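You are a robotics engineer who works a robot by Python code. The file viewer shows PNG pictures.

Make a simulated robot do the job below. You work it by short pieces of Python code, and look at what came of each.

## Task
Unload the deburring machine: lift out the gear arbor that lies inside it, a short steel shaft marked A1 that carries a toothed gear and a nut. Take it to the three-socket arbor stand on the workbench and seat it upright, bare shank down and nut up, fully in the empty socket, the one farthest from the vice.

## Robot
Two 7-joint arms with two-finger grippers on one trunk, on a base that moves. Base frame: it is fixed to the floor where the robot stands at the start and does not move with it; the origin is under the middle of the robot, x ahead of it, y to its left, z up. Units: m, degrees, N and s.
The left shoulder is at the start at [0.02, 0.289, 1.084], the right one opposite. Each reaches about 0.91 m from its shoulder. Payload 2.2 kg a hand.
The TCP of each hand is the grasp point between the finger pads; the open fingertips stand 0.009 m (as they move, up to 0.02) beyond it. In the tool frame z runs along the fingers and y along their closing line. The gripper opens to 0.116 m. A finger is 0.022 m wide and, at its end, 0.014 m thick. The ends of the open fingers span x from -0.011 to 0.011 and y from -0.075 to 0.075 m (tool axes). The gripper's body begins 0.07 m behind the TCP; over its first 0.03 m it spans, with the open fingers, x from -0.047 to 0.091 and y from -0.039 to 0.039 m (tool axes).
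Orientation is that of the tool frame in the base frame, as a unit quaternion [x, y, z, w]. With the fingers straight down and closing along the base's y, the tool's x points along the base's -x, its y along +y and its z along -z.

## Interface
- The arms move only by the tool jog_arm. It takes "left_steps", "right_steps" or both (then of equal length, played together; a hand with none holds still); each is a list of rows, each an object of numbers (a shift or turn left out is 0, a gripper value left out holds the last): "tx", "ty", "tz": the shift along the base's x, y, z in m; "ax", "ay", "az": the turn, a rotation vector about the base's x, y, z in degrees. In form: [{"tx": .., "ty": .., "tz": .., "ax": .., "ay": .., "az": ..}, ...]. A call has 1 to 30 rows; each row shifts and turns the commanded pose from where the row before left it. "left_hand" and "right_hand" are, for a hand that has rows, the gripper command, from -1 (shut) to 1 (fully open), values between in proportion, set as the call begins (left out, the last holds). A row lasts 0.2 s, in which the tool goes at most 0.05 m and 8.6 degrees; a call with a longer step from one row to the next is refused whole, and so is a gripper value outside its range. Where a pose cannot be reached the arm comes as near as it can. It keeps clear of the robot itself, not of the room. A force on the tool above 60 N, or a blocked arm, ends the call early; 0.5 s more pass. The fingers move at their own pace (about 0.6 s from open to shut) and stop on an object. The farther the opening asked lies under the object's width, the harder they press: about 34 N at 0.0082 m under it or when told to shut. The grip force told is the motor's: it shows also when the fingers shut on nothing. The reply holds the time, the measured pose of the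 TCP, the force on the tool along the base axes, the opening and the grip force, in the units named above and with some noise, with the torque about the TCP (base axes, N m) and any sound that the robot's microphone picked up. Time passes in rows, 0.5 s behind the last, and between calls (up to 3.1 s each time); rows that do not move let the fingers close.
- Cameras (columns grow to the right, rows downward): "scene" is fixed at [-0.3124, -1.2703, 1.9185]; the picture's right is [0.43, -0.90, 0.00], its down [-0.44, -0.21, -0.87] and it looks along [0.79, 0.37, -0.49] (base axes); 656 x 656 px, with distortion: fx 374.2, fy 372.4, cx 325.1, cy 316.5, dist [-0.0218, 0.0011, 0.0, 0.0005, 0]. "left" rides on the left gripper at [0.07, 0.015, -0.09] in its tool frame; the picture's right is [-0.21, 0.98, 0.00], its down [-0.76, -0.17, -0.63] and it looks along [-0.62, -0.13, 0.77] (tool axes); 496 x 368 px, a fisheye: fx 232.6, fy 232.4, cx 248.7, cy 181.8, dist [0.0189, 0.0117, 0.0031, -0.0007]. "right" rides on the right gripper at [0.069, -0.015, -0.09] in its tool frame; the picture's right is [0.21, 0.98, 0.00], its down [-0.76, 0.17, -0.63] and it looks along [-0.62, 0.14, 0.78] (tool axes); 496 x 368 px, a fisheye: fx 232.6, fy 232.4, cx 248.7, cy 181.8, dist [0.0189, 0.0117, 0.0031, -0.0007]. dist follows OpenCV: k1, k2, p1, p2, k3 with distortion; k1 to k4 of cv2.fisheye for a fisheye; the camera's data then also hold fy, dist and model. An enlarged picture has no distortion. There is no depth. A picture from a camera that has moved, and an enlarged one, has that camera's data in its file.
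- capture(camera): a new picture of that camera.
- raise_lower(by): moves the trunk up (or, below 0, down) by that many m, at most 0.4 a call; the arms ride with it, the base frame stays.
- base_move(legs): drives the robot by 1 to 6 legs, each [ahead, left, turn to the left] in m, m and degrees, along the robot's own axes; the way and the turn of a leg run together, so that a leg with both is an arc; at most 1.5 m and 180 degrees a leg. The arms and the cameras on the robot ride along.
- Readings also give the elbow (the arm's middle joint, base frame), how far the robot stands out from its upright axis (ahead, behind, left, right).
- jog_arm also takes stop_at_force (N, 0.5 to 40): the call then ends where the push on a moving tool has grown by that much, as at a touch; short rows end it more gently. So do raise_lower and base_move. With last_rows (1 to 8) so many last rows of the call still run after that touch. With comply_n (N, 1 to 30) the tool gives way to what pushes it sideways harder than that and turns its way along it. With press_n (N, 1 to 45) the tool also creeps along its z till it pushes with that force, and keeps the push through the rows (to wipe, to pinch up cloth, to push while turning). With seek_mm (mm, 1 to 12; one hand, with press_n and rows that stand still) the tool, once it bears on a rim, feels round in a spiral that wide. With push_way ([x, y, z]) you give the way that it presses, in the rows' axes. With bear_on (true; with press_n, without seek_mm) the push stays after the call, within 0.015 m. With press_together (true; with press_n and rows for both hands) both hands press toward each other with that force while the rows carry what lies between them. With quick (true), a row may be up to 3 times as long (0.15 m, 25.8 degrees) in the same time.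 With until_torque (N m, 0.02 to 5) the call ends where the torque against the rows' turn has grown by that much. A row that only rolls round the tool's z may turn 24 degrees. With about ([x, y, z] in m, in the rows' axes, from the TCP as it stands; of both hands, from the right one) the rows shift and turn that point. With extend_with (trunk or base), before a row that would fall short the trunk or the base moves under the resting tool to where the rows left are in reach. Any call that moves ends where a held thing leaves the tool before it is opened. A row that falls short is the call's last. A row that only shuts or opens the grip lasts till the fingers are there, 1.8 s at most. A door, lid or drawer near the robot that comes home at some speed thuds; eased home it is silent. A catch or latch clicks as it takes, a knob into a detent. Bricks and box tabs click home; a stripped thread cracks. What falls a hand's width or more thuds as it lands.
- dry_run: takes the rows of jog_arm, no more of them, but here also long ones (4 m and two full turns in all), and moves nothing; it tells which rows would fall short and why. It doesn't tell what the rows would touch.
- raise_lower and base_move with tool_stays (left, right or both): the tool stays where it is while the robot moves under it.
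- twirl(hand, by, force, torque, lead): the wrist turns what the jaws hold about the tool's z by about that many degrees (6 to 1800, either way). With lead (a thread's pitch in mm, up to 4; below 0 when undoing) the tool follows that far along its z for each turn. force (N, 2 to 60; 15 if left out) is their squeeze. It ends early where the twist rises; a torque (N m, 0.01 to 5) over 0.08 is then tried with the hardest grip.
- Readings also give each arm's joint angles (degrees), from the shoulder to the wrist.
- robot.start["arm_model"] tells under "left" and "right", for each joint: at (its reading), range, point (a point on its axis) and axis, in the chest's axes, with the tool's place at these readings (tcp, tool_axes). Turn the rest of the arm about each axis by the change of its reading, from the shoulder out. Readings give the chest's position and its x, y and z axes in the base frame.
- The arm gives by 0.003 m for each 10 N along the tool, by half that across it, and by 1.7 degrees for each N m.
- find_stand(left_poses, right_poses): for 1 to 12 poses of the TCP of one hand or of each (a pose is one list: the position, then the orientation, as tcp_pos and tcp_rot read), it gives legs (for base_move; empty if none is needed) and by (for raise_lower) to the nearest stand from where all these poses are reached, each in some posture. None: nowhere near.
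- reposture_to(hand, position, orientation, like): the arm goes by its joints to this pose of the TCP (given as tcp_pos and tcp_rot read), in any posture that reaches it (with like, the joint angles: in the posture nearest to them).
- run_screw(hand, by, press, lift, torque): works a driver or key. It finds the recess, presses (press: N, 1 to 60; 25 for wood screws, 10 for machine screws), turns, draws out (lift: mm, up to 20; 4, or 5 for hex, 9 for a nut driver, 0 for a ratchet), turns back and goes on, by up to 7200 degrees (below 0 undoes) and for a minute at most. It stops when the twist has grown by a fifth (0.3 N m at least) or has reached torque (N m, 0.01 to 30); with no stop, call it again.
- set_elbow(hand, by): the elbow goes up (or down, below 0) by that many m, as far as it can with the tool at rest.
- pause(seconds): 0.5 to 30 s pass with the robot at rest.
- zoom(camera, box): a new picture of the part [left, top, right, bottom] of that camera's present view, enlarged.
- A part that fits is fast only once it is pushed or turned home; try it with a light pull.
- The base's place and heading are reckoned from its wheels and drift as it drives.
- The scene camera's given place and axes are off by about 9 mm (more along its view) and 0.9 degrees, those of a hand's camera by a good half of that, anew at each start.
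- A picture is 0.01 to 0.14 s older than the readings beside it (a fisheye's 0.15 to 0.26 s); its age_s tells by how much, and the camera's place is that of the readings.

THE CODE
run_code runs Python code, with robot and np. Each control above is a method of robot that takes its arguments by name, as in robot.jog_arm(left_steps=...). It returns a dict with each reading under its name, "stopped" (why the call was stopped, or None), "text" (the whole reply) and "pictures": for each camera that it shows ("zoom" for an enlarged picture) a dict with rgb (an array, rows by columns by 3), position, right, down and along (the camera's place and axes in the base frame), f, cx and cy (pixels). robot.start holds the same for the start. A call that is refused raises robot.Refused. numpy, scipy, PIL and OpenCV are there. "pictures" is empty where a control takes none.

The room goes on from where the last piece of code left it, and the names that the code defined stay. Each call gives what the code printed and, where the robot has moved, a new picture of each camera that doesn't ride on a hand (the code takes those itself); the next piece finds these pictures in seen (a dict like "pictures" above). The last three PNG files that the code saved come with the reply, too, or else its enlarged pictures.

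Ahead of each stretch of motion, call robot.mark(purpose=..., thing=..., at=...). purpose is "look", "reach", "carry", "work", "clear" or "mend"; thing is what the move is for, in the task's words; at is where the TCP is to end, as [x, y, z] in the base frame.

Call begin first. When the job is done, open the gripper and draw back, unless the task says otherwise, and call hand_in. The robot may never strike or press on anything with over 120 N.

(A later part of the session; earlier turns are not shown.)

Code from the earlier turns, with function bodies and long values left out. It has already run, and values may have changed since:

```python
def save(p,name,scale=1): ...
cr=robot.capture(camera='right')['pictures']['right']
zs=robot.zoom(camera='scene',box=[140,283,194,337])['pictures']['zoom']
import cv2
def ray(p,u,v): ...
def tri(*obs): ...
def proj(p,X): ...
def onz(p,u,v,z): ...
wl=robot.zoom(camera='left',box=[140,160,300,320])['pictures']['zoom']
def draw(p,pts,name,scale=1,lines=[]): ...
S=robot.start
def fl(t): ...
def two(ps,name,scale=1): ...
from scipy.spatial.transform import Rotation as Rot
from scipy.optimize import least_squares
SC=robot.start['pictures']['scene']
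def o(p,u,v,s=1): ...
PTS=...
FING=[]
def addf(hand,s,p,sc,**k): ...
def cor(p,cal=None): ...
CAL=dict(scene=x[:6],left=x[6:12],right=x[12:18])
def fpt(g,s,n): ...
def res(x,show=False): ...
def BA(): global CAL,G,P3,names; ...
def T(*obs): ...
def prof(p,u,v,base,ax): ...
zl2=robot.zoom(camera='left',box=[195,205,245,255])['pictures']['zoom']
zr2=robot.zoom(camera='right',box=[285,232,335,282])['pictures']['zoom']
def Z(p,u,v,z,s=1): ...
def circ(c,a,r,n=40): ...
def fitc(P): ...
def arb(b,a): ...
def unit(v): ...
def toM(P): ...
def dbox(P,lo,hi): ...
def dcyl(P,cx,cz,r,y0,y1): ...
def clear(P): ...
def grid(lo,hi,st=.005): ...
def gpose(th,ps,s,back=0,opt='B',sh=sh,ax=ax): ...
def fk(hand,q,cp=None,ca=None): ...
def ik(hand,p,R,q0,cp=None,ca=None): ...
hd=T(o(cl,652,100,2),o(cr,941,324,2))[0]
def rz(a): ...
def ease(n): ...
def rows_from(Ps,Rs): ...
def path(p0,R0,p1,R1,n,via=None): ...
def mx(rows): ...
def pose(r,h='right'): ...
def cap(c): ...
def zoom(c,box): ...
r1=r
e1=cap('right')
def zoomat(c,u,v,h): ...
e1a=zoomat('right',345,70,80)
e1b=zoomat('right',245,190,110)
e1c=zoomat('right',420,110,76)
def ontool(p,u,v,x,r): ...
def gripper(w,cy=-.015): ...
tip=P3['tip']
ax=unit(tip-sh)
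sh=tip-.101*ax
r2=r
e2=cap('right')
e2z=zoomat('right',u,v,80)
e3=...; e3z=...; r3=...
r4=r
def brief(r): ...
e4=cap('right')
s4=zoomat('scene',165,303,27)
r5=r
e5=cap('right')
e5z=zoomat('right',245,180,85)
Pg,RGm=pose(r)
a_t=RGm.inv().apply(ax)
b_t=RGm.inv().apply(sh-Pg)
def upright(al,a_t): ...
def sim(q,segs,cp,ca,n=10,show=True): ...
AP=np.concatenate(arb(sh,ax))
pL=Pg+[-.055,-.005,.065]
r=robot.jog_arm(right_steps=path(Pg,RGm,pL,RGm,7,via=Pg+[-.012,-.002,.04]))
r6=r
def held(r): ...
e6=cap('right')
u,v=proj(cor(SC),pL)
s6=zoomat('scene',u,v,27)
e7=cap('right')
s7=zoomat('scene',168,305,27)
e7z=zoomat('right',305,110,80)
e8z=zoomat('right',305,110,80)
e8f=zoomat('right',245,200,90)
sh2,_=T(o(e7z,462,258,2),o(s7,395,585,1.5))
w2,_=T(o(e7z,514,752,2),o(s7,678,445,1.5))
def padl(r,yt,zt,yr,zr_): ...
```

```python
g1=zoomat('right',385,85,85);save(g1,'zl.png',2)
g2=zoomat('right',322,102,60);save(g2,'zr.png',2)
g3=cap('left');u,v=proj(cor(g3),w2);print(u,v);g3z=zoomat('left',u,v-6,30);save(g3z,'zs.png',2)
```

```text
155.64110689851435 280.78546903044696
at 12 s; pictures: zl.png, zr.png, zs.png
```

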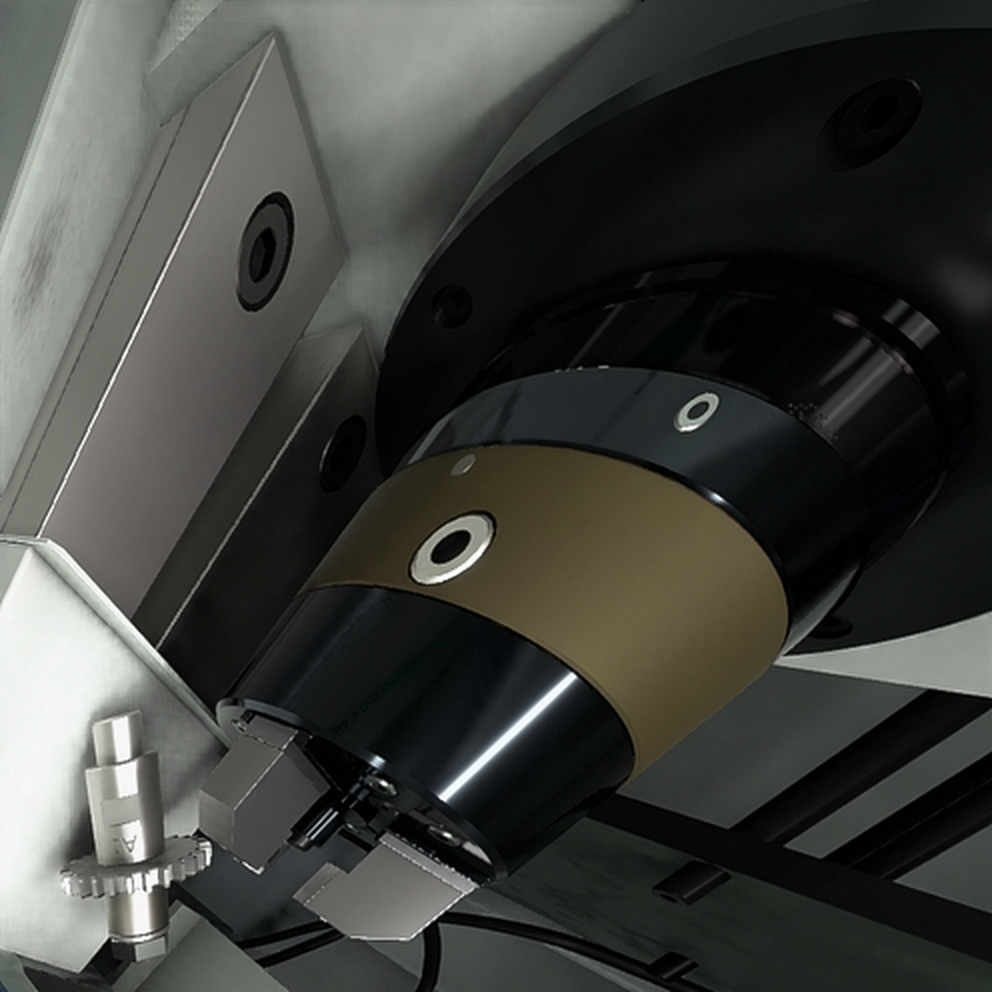

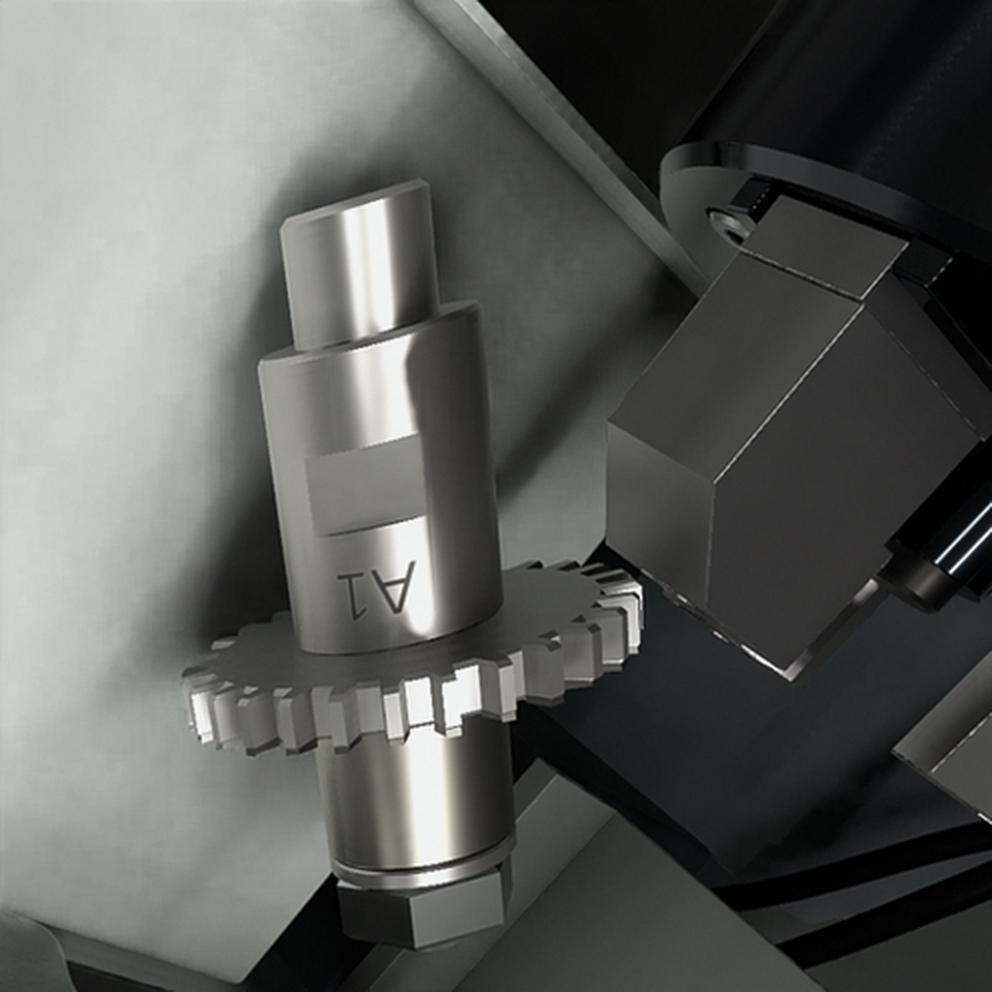

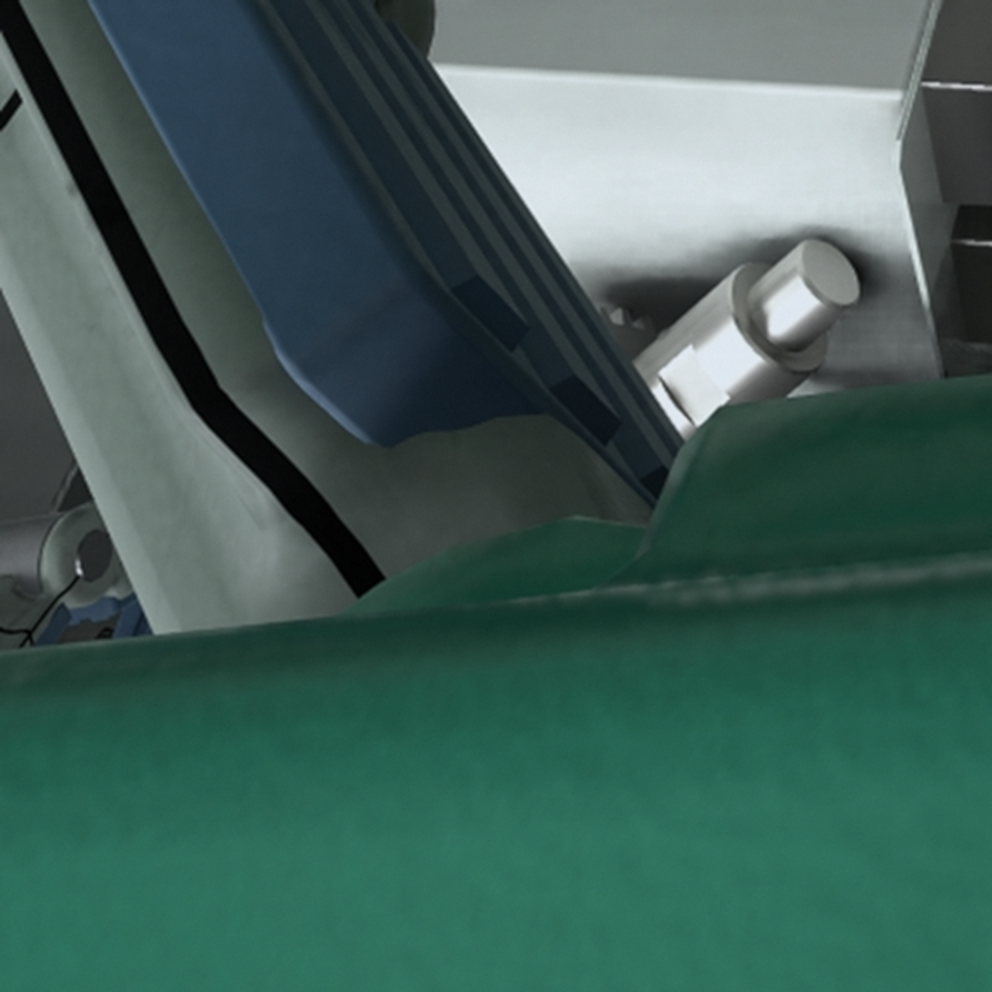

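```python
for k,ps in dict(p2=(e2,e2z),p3=(e3,e3z),p4=(e4,e5,e5z),p6=(e7,e7z,e8z,e8f,g1,g2)).items():
    for p in ps: p['stand']=1;p['grp']=k
for p in (g3,g3z): p['stand']=1
for p in (e1,e1a,e1b,e1c): p['grp']='p1'
for n,ob in [('corner',o(e2z,192,500,2)),('screw1',o(e2z,159,562,2)),('plate',o(e2z,274,731,2)),('tail',o(e2z,465,785,2)),('cornerL',o(e2z,468,4,2)),('jaw',o(e2z,752,359,2)),('jaw2',o(e2z,765,426,2)),('tip',o(e2z,450,579,2)),
  ('corner',o(e3z,90,707,2)),('screw1',o(e3z,105,747,2)),('tail',o(e3,472,475,2)),('corner',o(e8f,247,121,2)),('screw1',o(e8f,239,158,2)),('tail2',o(e8f,343,888,2)),('ring',o(g1,452,548,2)),('screw2',o(e7,345,357,2)),('boltA',o(e7,289,263,2))]: PTS[n].append(ob)
PTS['bcorner']=[o(e2z,518,697,2),o(e3z,636,868,2),o(g2,243,984,2)]
PTS['jawc']=[o(e2z,760,283,2),o(e3z,931,464,2),o(g2,714,484,2),o(zs,245,174)]
PTS['ring2']=[o(g1,698,412,2),o(zs,94,84),o(wl,809,497,2)]
PTS['end2']=[o(g3z,830,273,2),o(g2,356,201,2),o(s7,394,586,1.5)]
TOOLPT={'pinN4':[(r4,'p4',o(s4,522,638,1.5)),(r1,'p1',o(e1b,141,450,2))],'pinF4':[(r4,'p4',o(s4,652,411,1.5)),(r1,'p1',o(e1b,871,568,2))]}
GR=['p1','p2','p3','p4','p6'];OFF={0:np.zeros(3),1:np.zeros(3)};NU={}
def standT(off):
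    R=rz(np.degrees(off[2]));c=np.array([.8,.07,0]);return R,c-R@c+[off[0],off[1],0]
def cor(p,cal=None,off=None,nu=None):
    c=(cal or CAL)[p['cam']];off=off or OFF;nu=NU if nu is None else nu
    R=np.array([p['right'],p['down'],p['along']]).T
    R2=R@Rot.from_rotvec(c[:3]).as_matrix();P=np.array(p['position'])+R@c[3:]
    if p.get('grp') in nu: n=nu[p['grp']];R2=Rot.from_rotvec(n[:3]).as_matrix()@R2;P=P+n[3:]
    if p.get('stand',0): Q,t=standT(off[p['stand']]);R2=Q@R2;P=Q@P+t
    q=dict(p);q['position']=P;q['right'],q['down'],q['along']=R2.T
    return q
names=list(PTS);N0=29+6*len(GR)
def unpack(x): return dict(scene=x[:6],left=x[6:12],right=x[12:18]),x[18:26],{0:np.zeros(3),1:x[26:29]},dict(zip(GR,x[29:N0].reshape(-1,6))),x[N0:].reshape(-1,3)
def res(x,show=False):
    cal,g,off,nu,P=unpack(x);r=[];C={}
    def cc(p):
        if id(p) not in C: C[id(p)]=cor(p,cal,off,nu)
        return C[id(p)]
    r+=list(x[:3]/.012)+list(x[3:6]/.009)
    for k in (6,12): r+=list(x[k:k+3]/.01)+list(x[k+3:k+6]/.005)
    r+=[(g[3]-.011)/.0003,(g[5]-.0085)/.0007]+list(x[26:29]/[.003,.003,.004])
    for k in GR: r+=list(nu[k][:3]/.002)+list(nu[k][3:]/.0005)
    for n,X in zip(names,P):
        for p,u,v in PTS[n]:
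            e=(proj(cc(p),X)-[u,v])/p['f']/(.0004 if p['cam']=='scene' else .0015 if 'model' not in p else .004); r+=list(e)
            if show and np.abs(e).max()>1.5: print(n,p['cam'],e.round(1))
    for hand,s,n,(p,u,v) in FING:
        X=np.array(S[hand+'_tcp_pos'])+RS[hand]@fpt(g,s,n)
        q=cc(p);e=(proj(q,X)-[u,v])/p['f']*np.linalg.norm(X-q['position'])/(.0015 if p['cam']=='scene' else .0005);r+=list(e)
    return np.array(r)
RS={h:Rot.from_quat(S[h+'_tcp_rot']).as_matrix() for h in ('left','right')}
x0=np.r_[CAL['scene'],CAL['left'],CAL['right'],G,np.zeros(N0-26),np.concatenate([T(*PTS[n])[0] for n in names])]
sol=least_squares(res,x0,x_scale=.01,max_nfev=8);x=sol.x;res(x,True)
CAL,G,OFF,NU,PP=unpack(x);P3=dict(zip(names,PP));print(sol.cost,CAL,G,OFF,NU,sep='\n')
for n in ('tip','corner','cornerL','bcorner','tail','jaw','jaw2','jawc','end2'):print(n,P3[n])
for n,a,b in [('near',o(e8f,233,392,2),o(s7,315,438,1.5)),('far',o(e8f,811,486,2),o(s7,403,292,1.5))]:
    X,e=T(a,b);Q,t=standT(OFF[1]);P,R=pose(r6);print(n,X,e,R.inv().apply(Q.T@(X-t)-P))
```

```text
tip right [-2.1 -0.3]
corner right [1.7 0.4]
corner right [-0.4 -1.6]
tail right [-0.1  1.8]
tail2 left [-3.2 -0.2]
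51.99078838423046
{'scene': array([ 0.0005,  0.0044, -0.008 ,  0.0068,  0.0018,  0.0009]), 'left': array([-0.0044, -0.004 , -0.0029,  0.0025,  0.0051, -0.0028]), 'right': array([ 0.0028,  0.0194, -0.0011, -0.002 , -0.0013, -0.0091])}
[ 0.0121  0.0607 -0.0368  0.011   0.0649  0.0091 -0.0287  0.0516]
{0: array([0., 0., 0.]), 1: array([0.0007, 0.001 , 0.0038])}
{'p1': array([ 0.0002, -0.0019,  0.0007,  0.0004,  0.0002, -0.0001]), 'p2': array([-0.0011, -0.0002, -0.0017,  0.0005, -0.0003, -0.0003]), 'p3': array([-0.0016,  0.0007, -0.001 , -0.0005, -0.0001,  0.001 ]), 'p4': array([-0.,  0., -0., -0., -0., -0.]), 'p6': array([-0.0007,  0.0004,  0.0027,  0.0002,  0.0004, -0.0003])}
tip [0.8195 0.0487 1.07  ]
corner [0.7677 0.0327 1.0212]
cornerL [0.7742 0.1659 1.0213]
bcorner [0.9143 0.0266 1.0214]
tail [0.8206 0.0081 1.1144]
jaw [0.8438 0.1279 1.0989]
jaw2 [0.8843 0.1261 1.0776]
jawc [0.8244 0.1368 1.1064]
end2 [0.8274 0.1435 1.0324]
near [0.7401 0.0578 1.1316] [0.0057, 0.0057] [-0.0017 -0.0238 -0.0131]
far [0.7934 0.0737 1.1492] [0.0018, 0.0018] [-0.0011  0.0345 -0.0103]
at 12 s; pictures: none, as the robot has not moved
```

```python
STAND=1
def wpose(r,stand=None,grp=None):
    P,R=pose(r);R=R.as_matrix();stand=STAND if stand is None else stand
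    if grp in NU:
        n=NU[grp];c=P+R@[.069,-.015,-.09];D=Rot.from_rotvec(n[:3]).as_matrix();P=c+D@(P-c)+n[3:];R=D@R
    if stand: Q,t=standT(OFF[stand]);P=Q@P+t;R=Q@R
    return P,Rot.from_matrix(R)
def camtool(p,r):
    q=dict(p);q.pop('grp',None);q.pop('stand',None);q=cor(q);P,R=pose(r)
    return R.inv().apply(q['position']-P),R.inv()*Rot.from_matrix(np.array([q['right'],q['down'],q['along']]).T)
cts=[camtool(*a) for a in [(cr,S),(e1,r1),(e2,r2),(e3,r3),(e4,r4),(e5,r5),(e6,r6)]]
CT=np.mean([c[0] for c in cts],0);CR=Rot.concatenate([c[1] for c in cts]).mean();print(CT,np.std([c[0] for c in cts],0))
def tcam(p):
    q=dict(p);q['position']=CT;q['right'],q['down'],q['along']=CR.as_matrix().T;return q
def toolpose(p):
    q=cor(p);R=Rot.from_matrix(np.array([q['right'],q['down'],q['along']]).T)*CR.inv();return q['position']-R.apply(CT),R
def ont(p,u,v,x):
    O,d=ray(tcam(p),u,v);return O+d*(x-O[0])/d[0]
for nm,hp,uv,sp,uv2,pp in [('near',e8f,(233,392),s7,(315,438),e8f),('far',e8f,(811,486),s7,(403,292),e8f),('near',e1b,(141,450),s4,(522,638),e4),('far',e1b,(871,568),s4,(652,411),e4)]:
    t=ont(*o(hp,*uv,2),.0121);P,R=toolpose(pp);X=P+R.apply(t*[-1,1,1]);O,d=ray(cor(sp),*o(sp,*uv2,1.5)[1:])
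    print(nm,t,'scene ray off (tool axes)',R.inv().apply(O+d*((X-O)@d)-X))
print('closed tip',ont(*o(e8f,527,226,2),.011),'49 tips',ont(*o(e1b,349,285,2),.011),ont(*o(e1b,683,351,2),.011))
# profile from the first pose (several views), then the new pose
def dist_s(q,u,v,b,a):
    O,d=ray(q,u,v);n=unit(np.cross(d,a));return abs((O-b)@n)
def s_on(q,u,v,b,a,r):
    O,d=ray(q,u,v);w=O-b;dp=d-a*(d@a);wp=w-a*(w@a);A=dp@dp;B=dp@wp;t=(-B-np.sqrt(max(B*B-A*(wp@wp-r*r),0)))/A;return (w+t*d)@a
SIL1=[('pil',o(e3z,514,200,2)),('pil',o(e3z,503,262,2)),('pil',o(e3z,634,222,2)),('pil',o(e3z,619,292,2)),('sh',o(e3z,460,305,2)),('sh',o(e3z,421,528,2)),('sh',o(e3z,638,340,2)),('sh',o(e3z,588,563,2)),
 ('sl',o(e3z,409,610,2)),('sl',o(e3z,386,740,2)),('sl',o(e3z,562,645,2)),('sl',o(e3z,533,770,2)),
 ('sh',o(zl2,635,272,2)),('sh',o(zl2,450,371,2)),('sh',o(zl2,715,436,2)),('sh',o(zl2,535,539,2)),('sl',o(zl2,355,437,2)),('sl',o(zl2,250,492,2)),('sl',o(zl2,435,589,2)),('sl',o(zl2,325,650,2)),
 ('sl',o(zr2,410,402,2)),('sl',o(zr2,300,438,2)),('sl',o(zr2,475,580,2)),('sl',o(zr2,365,622,2)),('sh',o(zr2,635,313,2)),('sh',o(zr2,545,343,2)),('sh',o(zr2,720,495,2)),('sh',o(zr2,625,528,2))]
SIL2=[('pil',o(g2,281,238,2)),('pil',o(g2,294,335,2)),('pil',o(g2,430,195,2)),('pil',o(g2,438,300,2)),('sh',o(g2,259,372,2)),('sh',o(g2,292,610,2)),('sh',o(g2,481,315,2)),('sh',o(g2,501,570,2)),
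 ('sl',o(g2,318,760,2)),('sl',o(g2,330,850,2)),('sl',o(g2,506,728,2)),('sl',o(g2,514,825,2)),
 ('sh',o(s7,430,514,1.5)),('sh',o(s7,505,473,1.5)),('sh',o(s7,472,604,1.5)),('sh',o(s7,555,561,1.5)),('sl',o(s7,585,438,1.5)),('sl',o(s7,640,407,1.5)),('sl',o(s7,630,525,1.5)),('sl',o(s7,685,497,1.5))]
RING1=[('gb','sh',o(e5z,560,240,2)),('st','sl',o(e3z,458,768,2)),('st','sl',o(zl2,268,570,2)),('gb','sh',o(zl2,458,475,2)),('gt','sl',o(zr2,488,470,2)),('st','sl',o(zr2,352,520,2))][1:]
RING2=[('gb','sh',o(g2,400,649,2)),('st','sl',o(g2,420,869,2)),('gt','sl',o(s7,580,489,1.5)),('st','sl',o(s7,658,455,1.5))]
def ares(x,show=False):
    R=dict(zip(('pil','sh','sl'),x[12:15]));Ss=dict(gb=.054,gt=x[15],st=x[16]);out=[]
    for k,(SIL,RING) in enumerate(((SIL1,RING1),(SIL2,RING2))):
        b=x[6*k:6*k+3];a=unit(x[6*k+3:6*k+6]);out.append(np.linalg.norm(x[6*k+3:6*k+6])-1)
        out+=[dist_s(cor(p),u,v,b,a)-R[n] for n,(p,u,v) in SIL]
        out+=[s_on(cor(p),u,v,b,a,R[m])-Ss[n] for n,m,(p,u,v) in RING]
    return np.array(out)*1000
s=least_squares(ares,np.r_[sh,ax,sh2,unit(w2-sh2),.0085,.0135,.0127,.06,.086],x_scale=.01);print(s.x,s.fun.round(1))
B2,A2=s.x[6:9],unit(s.x[9:12]);print(np.degrees(np.arcsin([s.x[5],A2[2]])),(P3['end2']-B2)@A2,(P3['tip']-s.x[:3])@s.x[3:6])
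```

```text
[ 0.0759 -0.0181 -0.097 ] [0.0007 0.0005 0.0007]
near [ 0.0121 -0.0266 -0.0233] scene ray off (tool axes) [ 0.0003  0.0001 -0.0003]
far [ 0.0121  0.0253 -0.023 ] scene ray off (tool axes) [ 0.0005 -0.0002 -0.0003]
near [ 0.0121 -0.0413 -0.026 ] scene ray off (tool axes) [ 0.0007 -0.0007 -0.0001]
far [ 0.0121  0.0403 -0.0259] scene ray off (tool axes) [ 0.0004 -0.0005  0.0001]
closed tip [ 0.011  -0.0003  0.0149] 49 tips [ 0.011  -0.0257  0.0172] [0.011  0.0248 0.0171]
[ 0.8084  0.1429  1.0306  0.1011 -0.9148  0.3911  0.827   0.1437  1.0316  0.568  -0.7208  0.3973  0.009   0.0138  0.0131  0.0621  0.0855] [ 0.   0.1 -0.1  0.1  0.2  0.1 -0.3 -0.2  0.2 -0.1 -0.4 -0.1 -0.   0.1  0.6  0.1  0.4 -0.4  0.   0.4  0.3 -0.1  0.4 -0.3 -0.4  0.1  0.4  0.2 -0.3
 -0.1  0.5  0.9 -1.  -0.4 -0.  -0.1 -0.1  0.1 -0.1  0.   0.2 -0.1 -0.2  0.3  0.4 -0.4 -0.4 -0.6  0.4 -0.3 -0.8  0.1  1.   0.2 -0.  -0.9 -1.   1.
  0.9]
[23.0202 23.4097] 0.0007060204939365127 0.10270363937452565
at 12 s; pictures: none, as the robot has not moved
```

```python
B1_,A1_=s.x[:3],unit(s.x[3:6])
P,R=toolpose(e4);bt=R.inv().apply(B1_-P);at=R.inv().apply(A1_);print('first grip axis z at x=0,.011:',[(bt+at*(xx-bt[0])/at[0]).round(4) for xx in (0,.011)])
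PROF=[(0,.009),(.015,.009),(.015,.0139),(.054,.0139),(.054,.031),(.061,.031),(.061,.013),(.0855,.013),(.098,.013),(.102,.005)]
cc_=toM([.870,.127,1.1]);print(cc_)
def clear(P):
    P=toM(P)
    return {k:round(float(v.min()),3) for k,v in dict(tail=dbox(P,[-.001,-.2,.9],[.2,0,1.115]),fit=dbox(P,[-.03,-.2,.9],[0,-.015,1.095]),pt=dcyl(P,.044,1.1,.006,0,.018),guard=dbox(P,[.16,-.3,.9],[.3,.09,1.3]),
      block=dbox(P,[-.055,.02,.9],[.093,.16,1.0213]),lip=dbox(P,[-.055,.155,.9],[.1,.16,1.037]),chuck=dcyl(P,cc_[0],1.1,.054,.15,.3),jaws=dcyl(P,cc_[0],1.1,.047,.119,.3),flange=dcyl(P,cc_[0],1.1,.085,.24,.4)).items()}
def gripper(w,cy=-.018):
    f=[];tw=np.radians(-6+(w-.049)/2/.104*57.3)
    for z,yo in [(.019,.014),(.01,.015),(0,.015),(-.01,.015),(-.02,.02),(-.03,.02)]:
        yi=w/2+(z-.017)*np.tan(tw);f+=[[x,y,z] for x in np.linspace(-.012,.012,5) for y in np.linspace(yi,yi+yo,4)]
    for z in (-.04,-.055,-.07):
        k=(z+.03)/(-.05);y2=(yi+.018)*(1-k)+.033*k;f+=[[x,y,z] for x in np.linspace(-.012,.012,5) for y in np.linspace(y2-.015,y2,4)]
    f=np.array(f)
    return np.r_[f,f*[1,-1,1],grid([-.028,-.04,-.12],[.028,.04,-.07]),grid([-.047,-.022,-.115],[-.028,.022,-.074]),grid([.06,cy-.022,-.125],[.102,cy+.022,-.08]),grid([-.042,-.042,-.25],[.042,.042,-.12],.01)]
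ZT=.016
SHD=np.array(r6['chest position'])+np.array(r6['chest axes']).T@[.0163,-.2896,0]
for th in (45,50,55,60):
  for ps in (0,10,20,30):
    p,R=gpose(th,ps,.076,ZT,sh=B2,ax=A2);print(th,ps,R[:,2].round(2),clear(p+gripper(.042)@R.T),round(np.linalg.norm(p-.2075*R[:,2]-SHD),3))
```

```text
first grip axis z at x=0,.011: [array([ 0.    , -0.0007,  0.0054]), array([ 0.011 , -0.0006,  0.0097])]
[0.0433 0.1202 1.1   ]
45 0 [-0.23  0.29 -0.93] {'tail': 0.016, 'fit': 0.053, 'pt': 0.014, 'guard': -0.006, 'block': 0.033, 'lip': 0.049, 'chuck': 0.036, 'jaws': 0.005, 'flange': 0.111} 0.784
45 10 [-0.13  0.37 -0.92] {'tail': 0.011, 'fit': 0.048, 'pt': 0.009, 'guard': 0.016, 'block': 0.028, 'lip': 0.051, 'chuck': 0.035, 'jaws': 0.004, 'flange': 0.125} 0.758
45 20 [-0.05  0.45 -0.89] {'tail': 0.002, 'fit': 0.046, 'pt': 0.006, 'guard': 0.037, 'block': 0.023, 'lip': 0.055, 'chuck': 0.035, 'jaws': 0.004, 'flange': 0.125} 0.732
45 30 [ 0.03  0.54 -0.84] {'tail': -0.005, 'fit': 0.039, 'pt': 0.0, 'guard': 0.057, 'block': 0.019, 'lip': 0.058, 'chuck': 0.036, 'jaws': 0.005, 'flange': 0.126} 0.708
50 0 [-0.18  0.22 -0.96] {'tail': 0.024, 'fit': 0.054, 'pt': 0.019, 'guard': 0.008, 'block': 0.034, 'lip': 0.048, 'chuck': 0.036, 'jaws': 0.005, 'flange': 0.102} 0.78
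50 10 [-0.08  0.31 -0.95] {'tail': 0.017, 'fit': 0.049, 'pt': 0.014, 'guard': 0.033, 'block': 0.029, 'lip': 0.05, 'chuck': 0.035, 'jaws': 0.004, 'flange': 0.119} 0.752
50 20 [ 0.02  0.4  -0.92] {'tail': 0.007, 'fit': 0.045, 'pt': 0.01, 'guard': 0.055, 'block': 0.024, 'lip': 0.054, 'chuck': 0.035, 'jaws': 0.004, 'flange': 0.125} 0.724
50 30 [ 0.1   0.49 -0.86] {'tail': -0.003, 'fit': 0.039, 'pt': 0.006, 'guard': 0.067, 'block': 0.019, 'lip': 0.057, 'chuck': 0.036, 'jaws': 0.005, 'flange': 0.126} 0.698
55 0 [-0.12  0.16 -0.98] {'tail': 0.032, 'fit': 0.056, 'pt': 0.023, 'guard': 0.023, 'block': 0.035, 'lip': 0.047, 'chuck': 0.033, 'jaws': 0.003, 'flange': 0.094} 0.777
55 10 [-0.02  0.25 -0.97] {'tail': 0.023, 'fit': 0.05, 'pt': 0.018, 'guard': 0.049, 'block': 0.03, 'lip': 0.05, 'chuck': 0.035, 'jaws': 0.004, 'flange': 0.111} 0.747
55 20 [ 0.08  0.35 -0.93] {'tail': 0.012, 'fit': 0.045, 'pt': 0.015, 'guard': 0.065, 'block': 0.025, 'lip': 0.053, 'chuck': 0.035, 'jaws': 0.004, 'flange': 0.125} 0.717
55 30 [ 0.17  0.45 -0.88] {'tail': 0.0, 'fit': 0.039, 'pt': 0.012, 'guard': 0.077, 'block': 0.02, 'lip': 0.056, 'chuck': 0.035, 'jaws': 0.004, 'flange': 0.125} 0.688
60 0 [-0.07  0.09 -0.99] {'tail': 0.038, 'fit': 0.058, 'pt': 0.027, 'guard': 0.037, 'block': 0.036, 'lip': 0.047, 'chuck': 0.027, 'jaws': 0.001, 'flange': 0.087} 0.773
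60 10 [ 0.04  0.19 -0.98] {'tail': 0.029, 'fit': 0.051, 'pt': 0.023, 'guard': 0.06, 'block': 0.031, 'lip': 0.049, 'chuck': 0.034, 'jaws': 0.003, 'flange': 0.104} 0.741
60 20 [ 0.15  0.29 -0.95] {'tail': 0.017, 'fit': 0.046, 'pt': 0.019, 'guard': 0.075, 'block': 0.026, 'lip': 0.052, 'chuck': 0.034, 'jaws': 0.003, 'flange': 0.121} 0.709
60 30 [ 0.24  0.39 -0.89] {'tail': 0.004, 'fit': 0.039, 'pt': 0.017, 'guard': 0.084, 'block': 0.021, 'lip': 0.056, 'chuck': 0.035, 'jaws': 0.004, 'flange': 0.125} 0.679
at 12 s; pictures: none, as the robot has not moved
```

```python
pg,Rg=gpose(54,15,.078,.0155,sh=B2,ax=A2);RG=Rot.from_matrix(Rg);print(pg,Rg,[clear(pg-d*Rg[:,2]+gripper(.04)@Rg.T) for d in (0,.03,.06)])
pl,Rl=pose(r,'left');Lp=pl+gripper(.116,.018)@Rl.as_matrix().T;b0=np.array([.12,.0183,0])
leg=[.055,-.005,9]
for t in (0,.5,1):
    sft=rz(14.5+leg[2]*t/2)@[leg[0]*t,leg[1]*t,0];P=(Lp-b0)@rz(leg[2]*t).T+b0+sft;print('handle',np.hypot(P[:,0]-hd[0],P[:,1]-hd[1]).min()-.014)
cp=np.array(r['chest position'])+sft;ca=(rz(9)@np.array(r['chest axes']).T).T
q=sim(np.array(r['right_joint angles']),[pose(r),(pg-.045*Rg[:,2],RG),(pg,RG)],cp,ca)
```

```text
[0.8709 0.0827 1.0773] [[-0.7186  0.695   0.0228]
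 [ 0.6661  0.6786  0.3094]
 [ 0.1996  0.2375 -0.9507]] [{'tail': 0.016, 'fit': 0.047, 'pt': 0.014, 'guard': 0.055, 'block': 0.028, 'lip': 0.053, 'chuck': 0.037, 'jaws': 0.006, 'flange': 0.123}, {'tail': 0.017, 'fit': 0.046, 'pt': 0.014, 'guard': 0.056, 'block': 0.056, 'lip': 0.08, 'chuck': 0.046, 'jaws': 0.015, 'flange': 0.136}, {'tail': 0.024, 'fit': 0.056, 'pt': 0.015, 'guard': 0.056, 'block': 0.085, 'lip': 0.108, 'chuck': 0.055, 'jaws': 0.024, 'flange': 0.145}]
handle 0.07165820907811082
handle 0.06349036619256321
handle 0.05676532329192653
    [162.  -9.   7.  92.  -4. -50. 111.] min j6 50 err 0.0 turn 9 elbow [ 0.4152 -0.1122  1.414 ]
    [137.  10.  18.  57.  -5. -73.  74.] min j6 50 err 0.0 turn 36 elbow [ 0.5767 -0.1705  1.3267]
    [135.  10.  18.  60.  -5. -67.  74.] min j6 67 err 0.0 turn 0 elbow [ 0.5846 -0.163   1.3158]
at 12 s; pictures: none, as the robot has not moved
```

```python
def toodo(P,R=None):
    Q,t=standT(OFF[STAND]);P=Q.T@(np.array(P)-t)
    return P if R is None else (P,Rot.from_matrix(Q.T)*R)
pgo,RGo=toodo(pg,RG)
robot.mark(purpose='mend',thing='gear arbor A1',at=[float(v) for v in pgo])
r=robot.base_move(legs=[leg],tool_stays='right');brief(r);r7=r
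pre=pgo-.045*RGo.apply([0,0,1]);P,R=pose(r)
rr=path(P,R,pre,RGo,9,via=pgo-.08*RGo.apply([0,0,1])+[-.01,.005,0]);print(mx(rr))
def sweep(P,R,rows,pts):
    P=np.array(P);out=[]
    for w in rows:
        P=P+[w['tx'],w['ty'],w['tz']];R=Rot.from_rotvec(np.radians([w['ax'],w['ay'],w['az']]))*R
        c=clear(P+R.apply(pts));k=min(c,key=c.get);out.append((k,c[k]))
    return out
sw=sweep(P,R,rr,gripper(.04));print(sw)
t=robot.dry_run(right_steps=rr+path(pre,RGo,pgo,RGo,4))['text'];print(t)
if 'every row' in t and min(c for k,c in sw)>.01 and not r['stopped']:
    r=robot.jog_arm(right_steps=rr,right_hand=-.295);brief(r);r8=r
```

```text
{'stopped': None, 't': 14.5, 'right_tcp_pos': [0.764, 0.0632, 1.1274], 'right_tcp_rot': [0.599, 0.781, 0.123, 0.128], 'right_ft_force': [-0.1, 0.6, -0.7], 'right_torque': [0.02, 0.0, 0.0], 'right_grip_width': 0.0, 'right_gripper_force': 25.6, 'right_joint angles': [162.4, -9.5, 6.5, 92.4, -2.8, -50.4, 110.2], 'robot x, y, heading': [0.1772, 0.0263, 23.4], 'chest position': [0.1777, 0.031, 1.0825]}
[]
(np.float64(0.017029875942590963), np.float64(5.442282052301481))
[('jaws', 0.05), ('jaws', 0.045), ('jaws', 0.039), ('jaws', 0.035), ('tail', 0.031), ('tail', 0.027), ('pt', 0.021), ('pt', 0.016), ('pt', 0.014)]
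every row is in reach
{'stopped': None, 't': 16.8, 'right_tcp_pos': [0.8694, 0.0661, 1.1206], 'right_tcp_rot': [0.373, 0.914, 0.151, -0.05], 'right_ft_force': [0.2, -0.7, -0.7], 'right_torque': [0.04, 0.0, -0.03], 'right_grip_width': 0.0388, 'right_gripper_force': 0.1, 'right_joint angles': [138.2, 10.2, 17.1, 58.4, -3.5, -72.1, 73.4], 'robot x, y, heading': [0.1771, 0.0263, 23.4], 'chest position': [0.1782, 0.0292, 1.0837]}
["right joints allow a turn about the tool's z of: [120.0, -270.0]"]
at 17 s; pictures: scene
```

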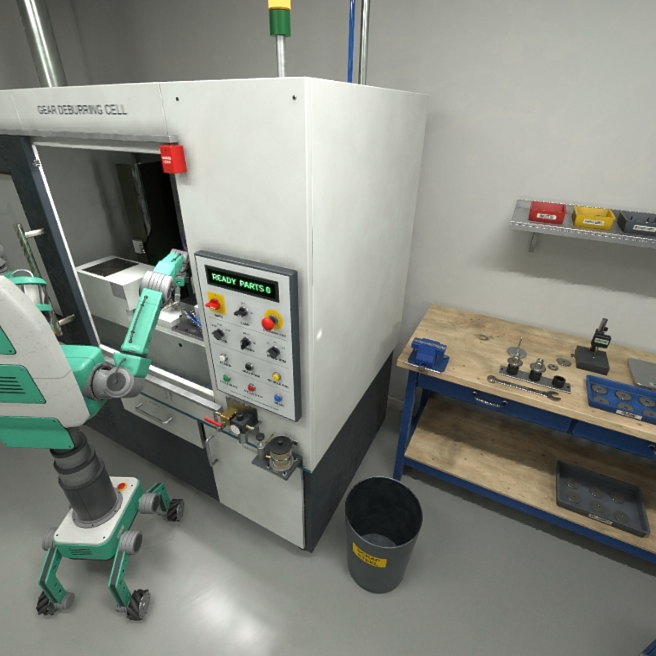

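```python
OFF[2]=OFF[1].copy();STAND=2
_cap,_zoom=cap,zoom
def cap(c):
    p=_cap(c)
    if c!='scene':p['stand']=STAND
    return p
def zoom(c,box):
    p=_zoom(c,box)
    if c!='scene':p['stand']=STAND
    return p
k1=cap('right');draw(cor(k1),[P3[k] for k in P3],'r.png',2)
u,v=proj(cor(k1),B2+.055*A2);k1z=zoomat('right',u,v,85);draw(cor(k1z),[P3[k] for k in P3],'zr.png',2,arb(B2,A2))
s8=zoomat('scene',170,300,27);draw(cor(s8),[],'zs.png',1.5,arb(B2,A2))
```

```text
at 17 s; pictures: r.png, zr.png, zs.png
```

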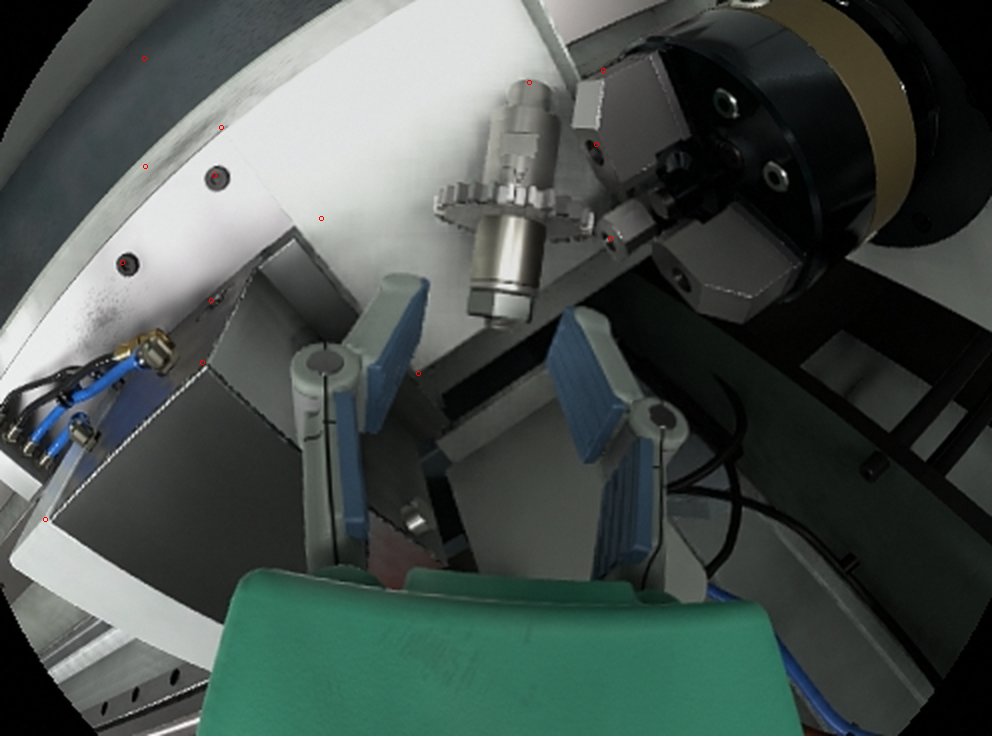

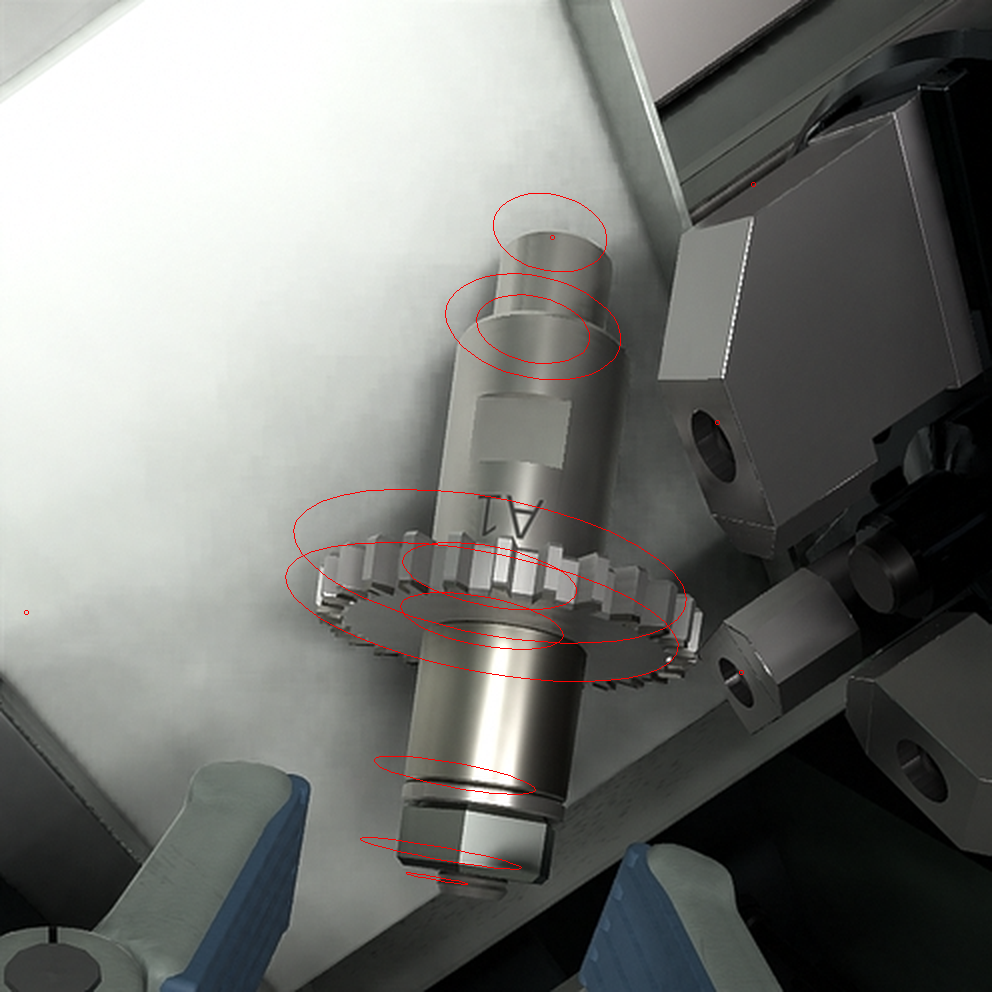

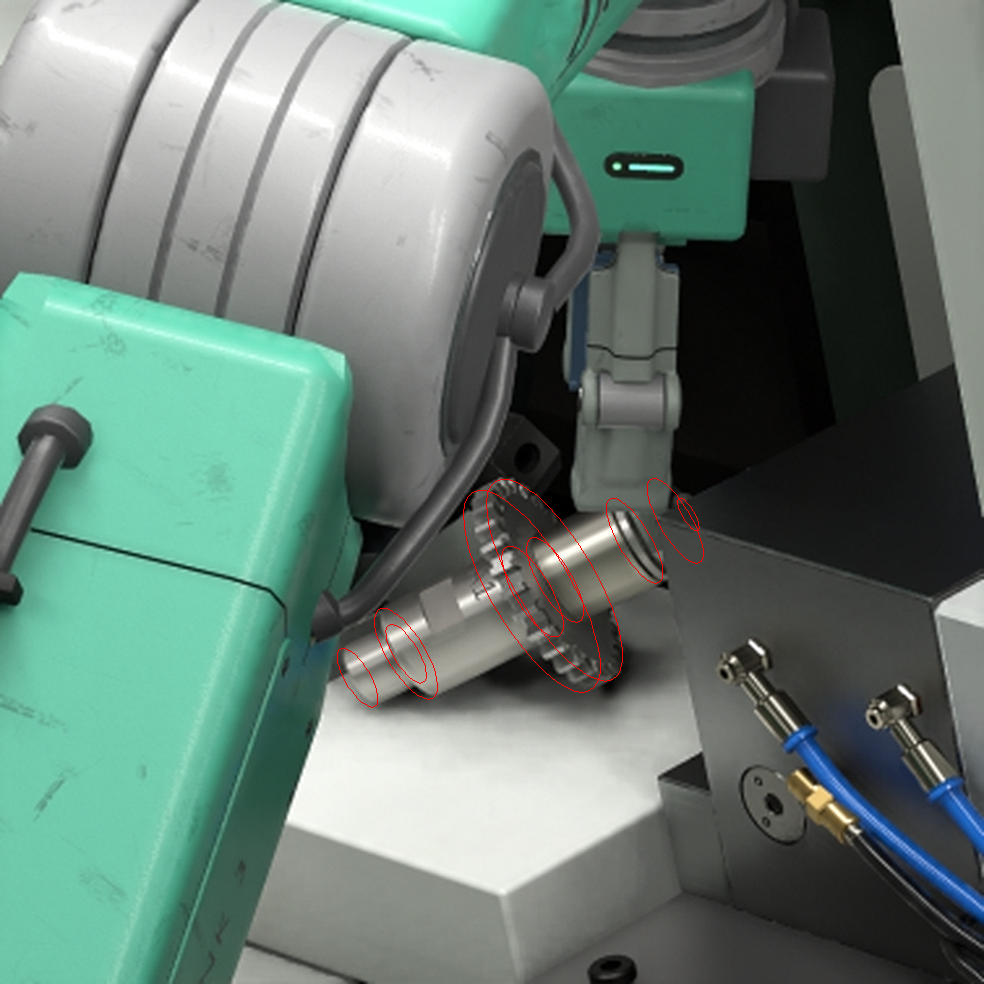

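```python
k1y=zoomat('right',105,165,105);draw(cor(k1y),[P3[k] for k in P3],'zl.png',2)
k1w=zoomat('right',u,v,85);print(np.abs(cv2.GaussianBlur(k1w['rgb'].astype(float)-k1z['rgb'],(9,9),2)).max(),k1w['age_s'],k1z['age_s'],k1['age_s'],k1w['position'],k1z['position'])
def fitoff(obs,stand,sig=(.004,.004,.005),grp=None):
    o0=OFF[stand].copy()
    def f(x):
        off=dict(OFF);off[stand]=x[:3];nu=dict(NU);nu[grp]=x[3:];out=list((x[:3]-o0)/sig)+list(x[3:6]/.003)+list(x[6:]/.001)
        for X,(p,u,v) in obs: out+=list((proj(cor(p,None,off,nu),X)-[u,v])/p['f']/.004)
        return np.array(out)
    s=least_squares(f,np.r_[o0,np.zeros(6)],x_scale=.01);OFF[stand]=s.x[:3];NU[grp]=s.x[3:];print(s.x,s.fun.round(1))
for p in (k1,k1z,k1y,k1w): p['grp']='k1'
fitoff([(P3[n],ob) for n,ob in [('screw1',o(k1,217,178,2)),('screw2',o(k1,127,265,2)),('tail',o(k1,209,366,2)),('tail2',o(k1,50,520,2)),('jaw',o(k1z,714,446,2)),('jaw2',o(k1z,737,682,2)),('jawc',o(k1z,752,218,2))]],2,grp='k1')
RAD=dict(pil=.009,sh=.0139,sl=.0131,g=.031);SS=dict(gb=.054,gt=.0615,st=.0855,s0=.015)
def fitarb(SIL,RING,b,a,cf=cor):
    def f(x):
        b=x[:3];a=unit(x[3:]);return 1000*np.array([np.linalg.norm(x[3:])-1]+[dist_s(cf(p),u,v,b,a)-RAD[n] for n,(p,u,v) in SIL]+[s_on(cf(p),u,v,b,a,RAD[m])-SS[n] for n,m,(p,u,v) in RING])
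    s=least_squares(f,np.r_[b,a],x_scale=.01);print(s.x,s.fun.round(1));return s.x[:3],unit(s.x[3:])
SIL3=[('pil',o(k1z,499,270,2)),('pil',o(k1z,610,285,2)),('sh',o(k1z,455,360,2)),('sh',o(k1z,435,525,2)),('sh',o(k1z,626,380,2)),('sh',o(k1z,601,550,2)),('sl',o(k1z,421,655,2)),('sl',o(k1z,407,775,2)),('sl',o(k1z,584,675,2)),('sl',o(k1z,567,790,2))]
SIL3s=[('sh',o(s8,390,609,1.5)),('sh',o(s8,460,572,1.5)),('sh',o(s8,440,692,1.5)),('sh',o(s8,510,654,1.5)),('sl',o(s8,545,533,1.5)),('sl',o(s8,575,516,1.5)),('sl',o(s8,590,616,1.5)),('sl',o(s8,650,585,1.5))]
RING3=[('gt','sl',o(k1z,505,622,2)),('st','sl',o(k1z,486,785,2))];RING3s=[('st','sl',o(s8,622,546,1.5)),('gt','sl',o(s8,545,583,1.5))]
B3,A3=fitarb(SIL3+SIL3s,RING3+RING3s,B2,A2);fitarb(SIL3,RING3,B2,A2)
P,R=toolpose(k1z)
def fing(P,R,w): return [[P+R.apply(t) for t in [(-.011,s*(w/2),.017),(.011,s*(w/2),.017),(.011,s*(w/2+.014),.019),(-.011,s*(w/2+.014),.019),(-.011,s*(w/2),.017)]] for s in (1,-1)]
draw(cor(k1z),[],'zr.png',2,arb(B3,A3));draw(cor(s8),[P+R.apply([x,-.037,-.025]) for x in (-.012,.012)],'zs.png',1.5,arb(B3,A3)+fing(P,R,.039))
```

```text
14.37861509440996 0.225 0.225 0.225 [0.8074 0.0736 1.216 ] [0.8074 0.0736 1.216 ]
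[-0.0015  0.0015  0.0056 -0.0002 -0.0007  0.0006 -0.0001  0.      0.0014] [-0.6  0.1  0.4 -0.1 -0.2  0.2 -0.1  0.   1.4  0.2  0.5 -0.6 -0.2 -0.4  0.2  0.4  0.1  0.4 -0.3  0.4  0.9 -0.2 -0.5]
[ 0.8277  0.1449  1.0306  0.6114 -0.691   0.3856] [ 0.  -0.1  0.   0.  -0.2 -0.2 -0.5  0.2 -0.1  0.4  0.3 -1.  -0.6 -0.7 -1.4 -0.6 -0.2 -0.1 -0.3  0.2  0.8 -0.9 -0. ]
[ 0.8292  0.1438  1.03    0.5899 -0.6882  0.4224] [ 0.  -0.1  0.2  0.1 -0.2 -0.2 -0.5  0.1 -0.1  0.2 -0.  -0.3  0.3]
at 17 s; pictures: zl.png, zr.png, zs.png
```

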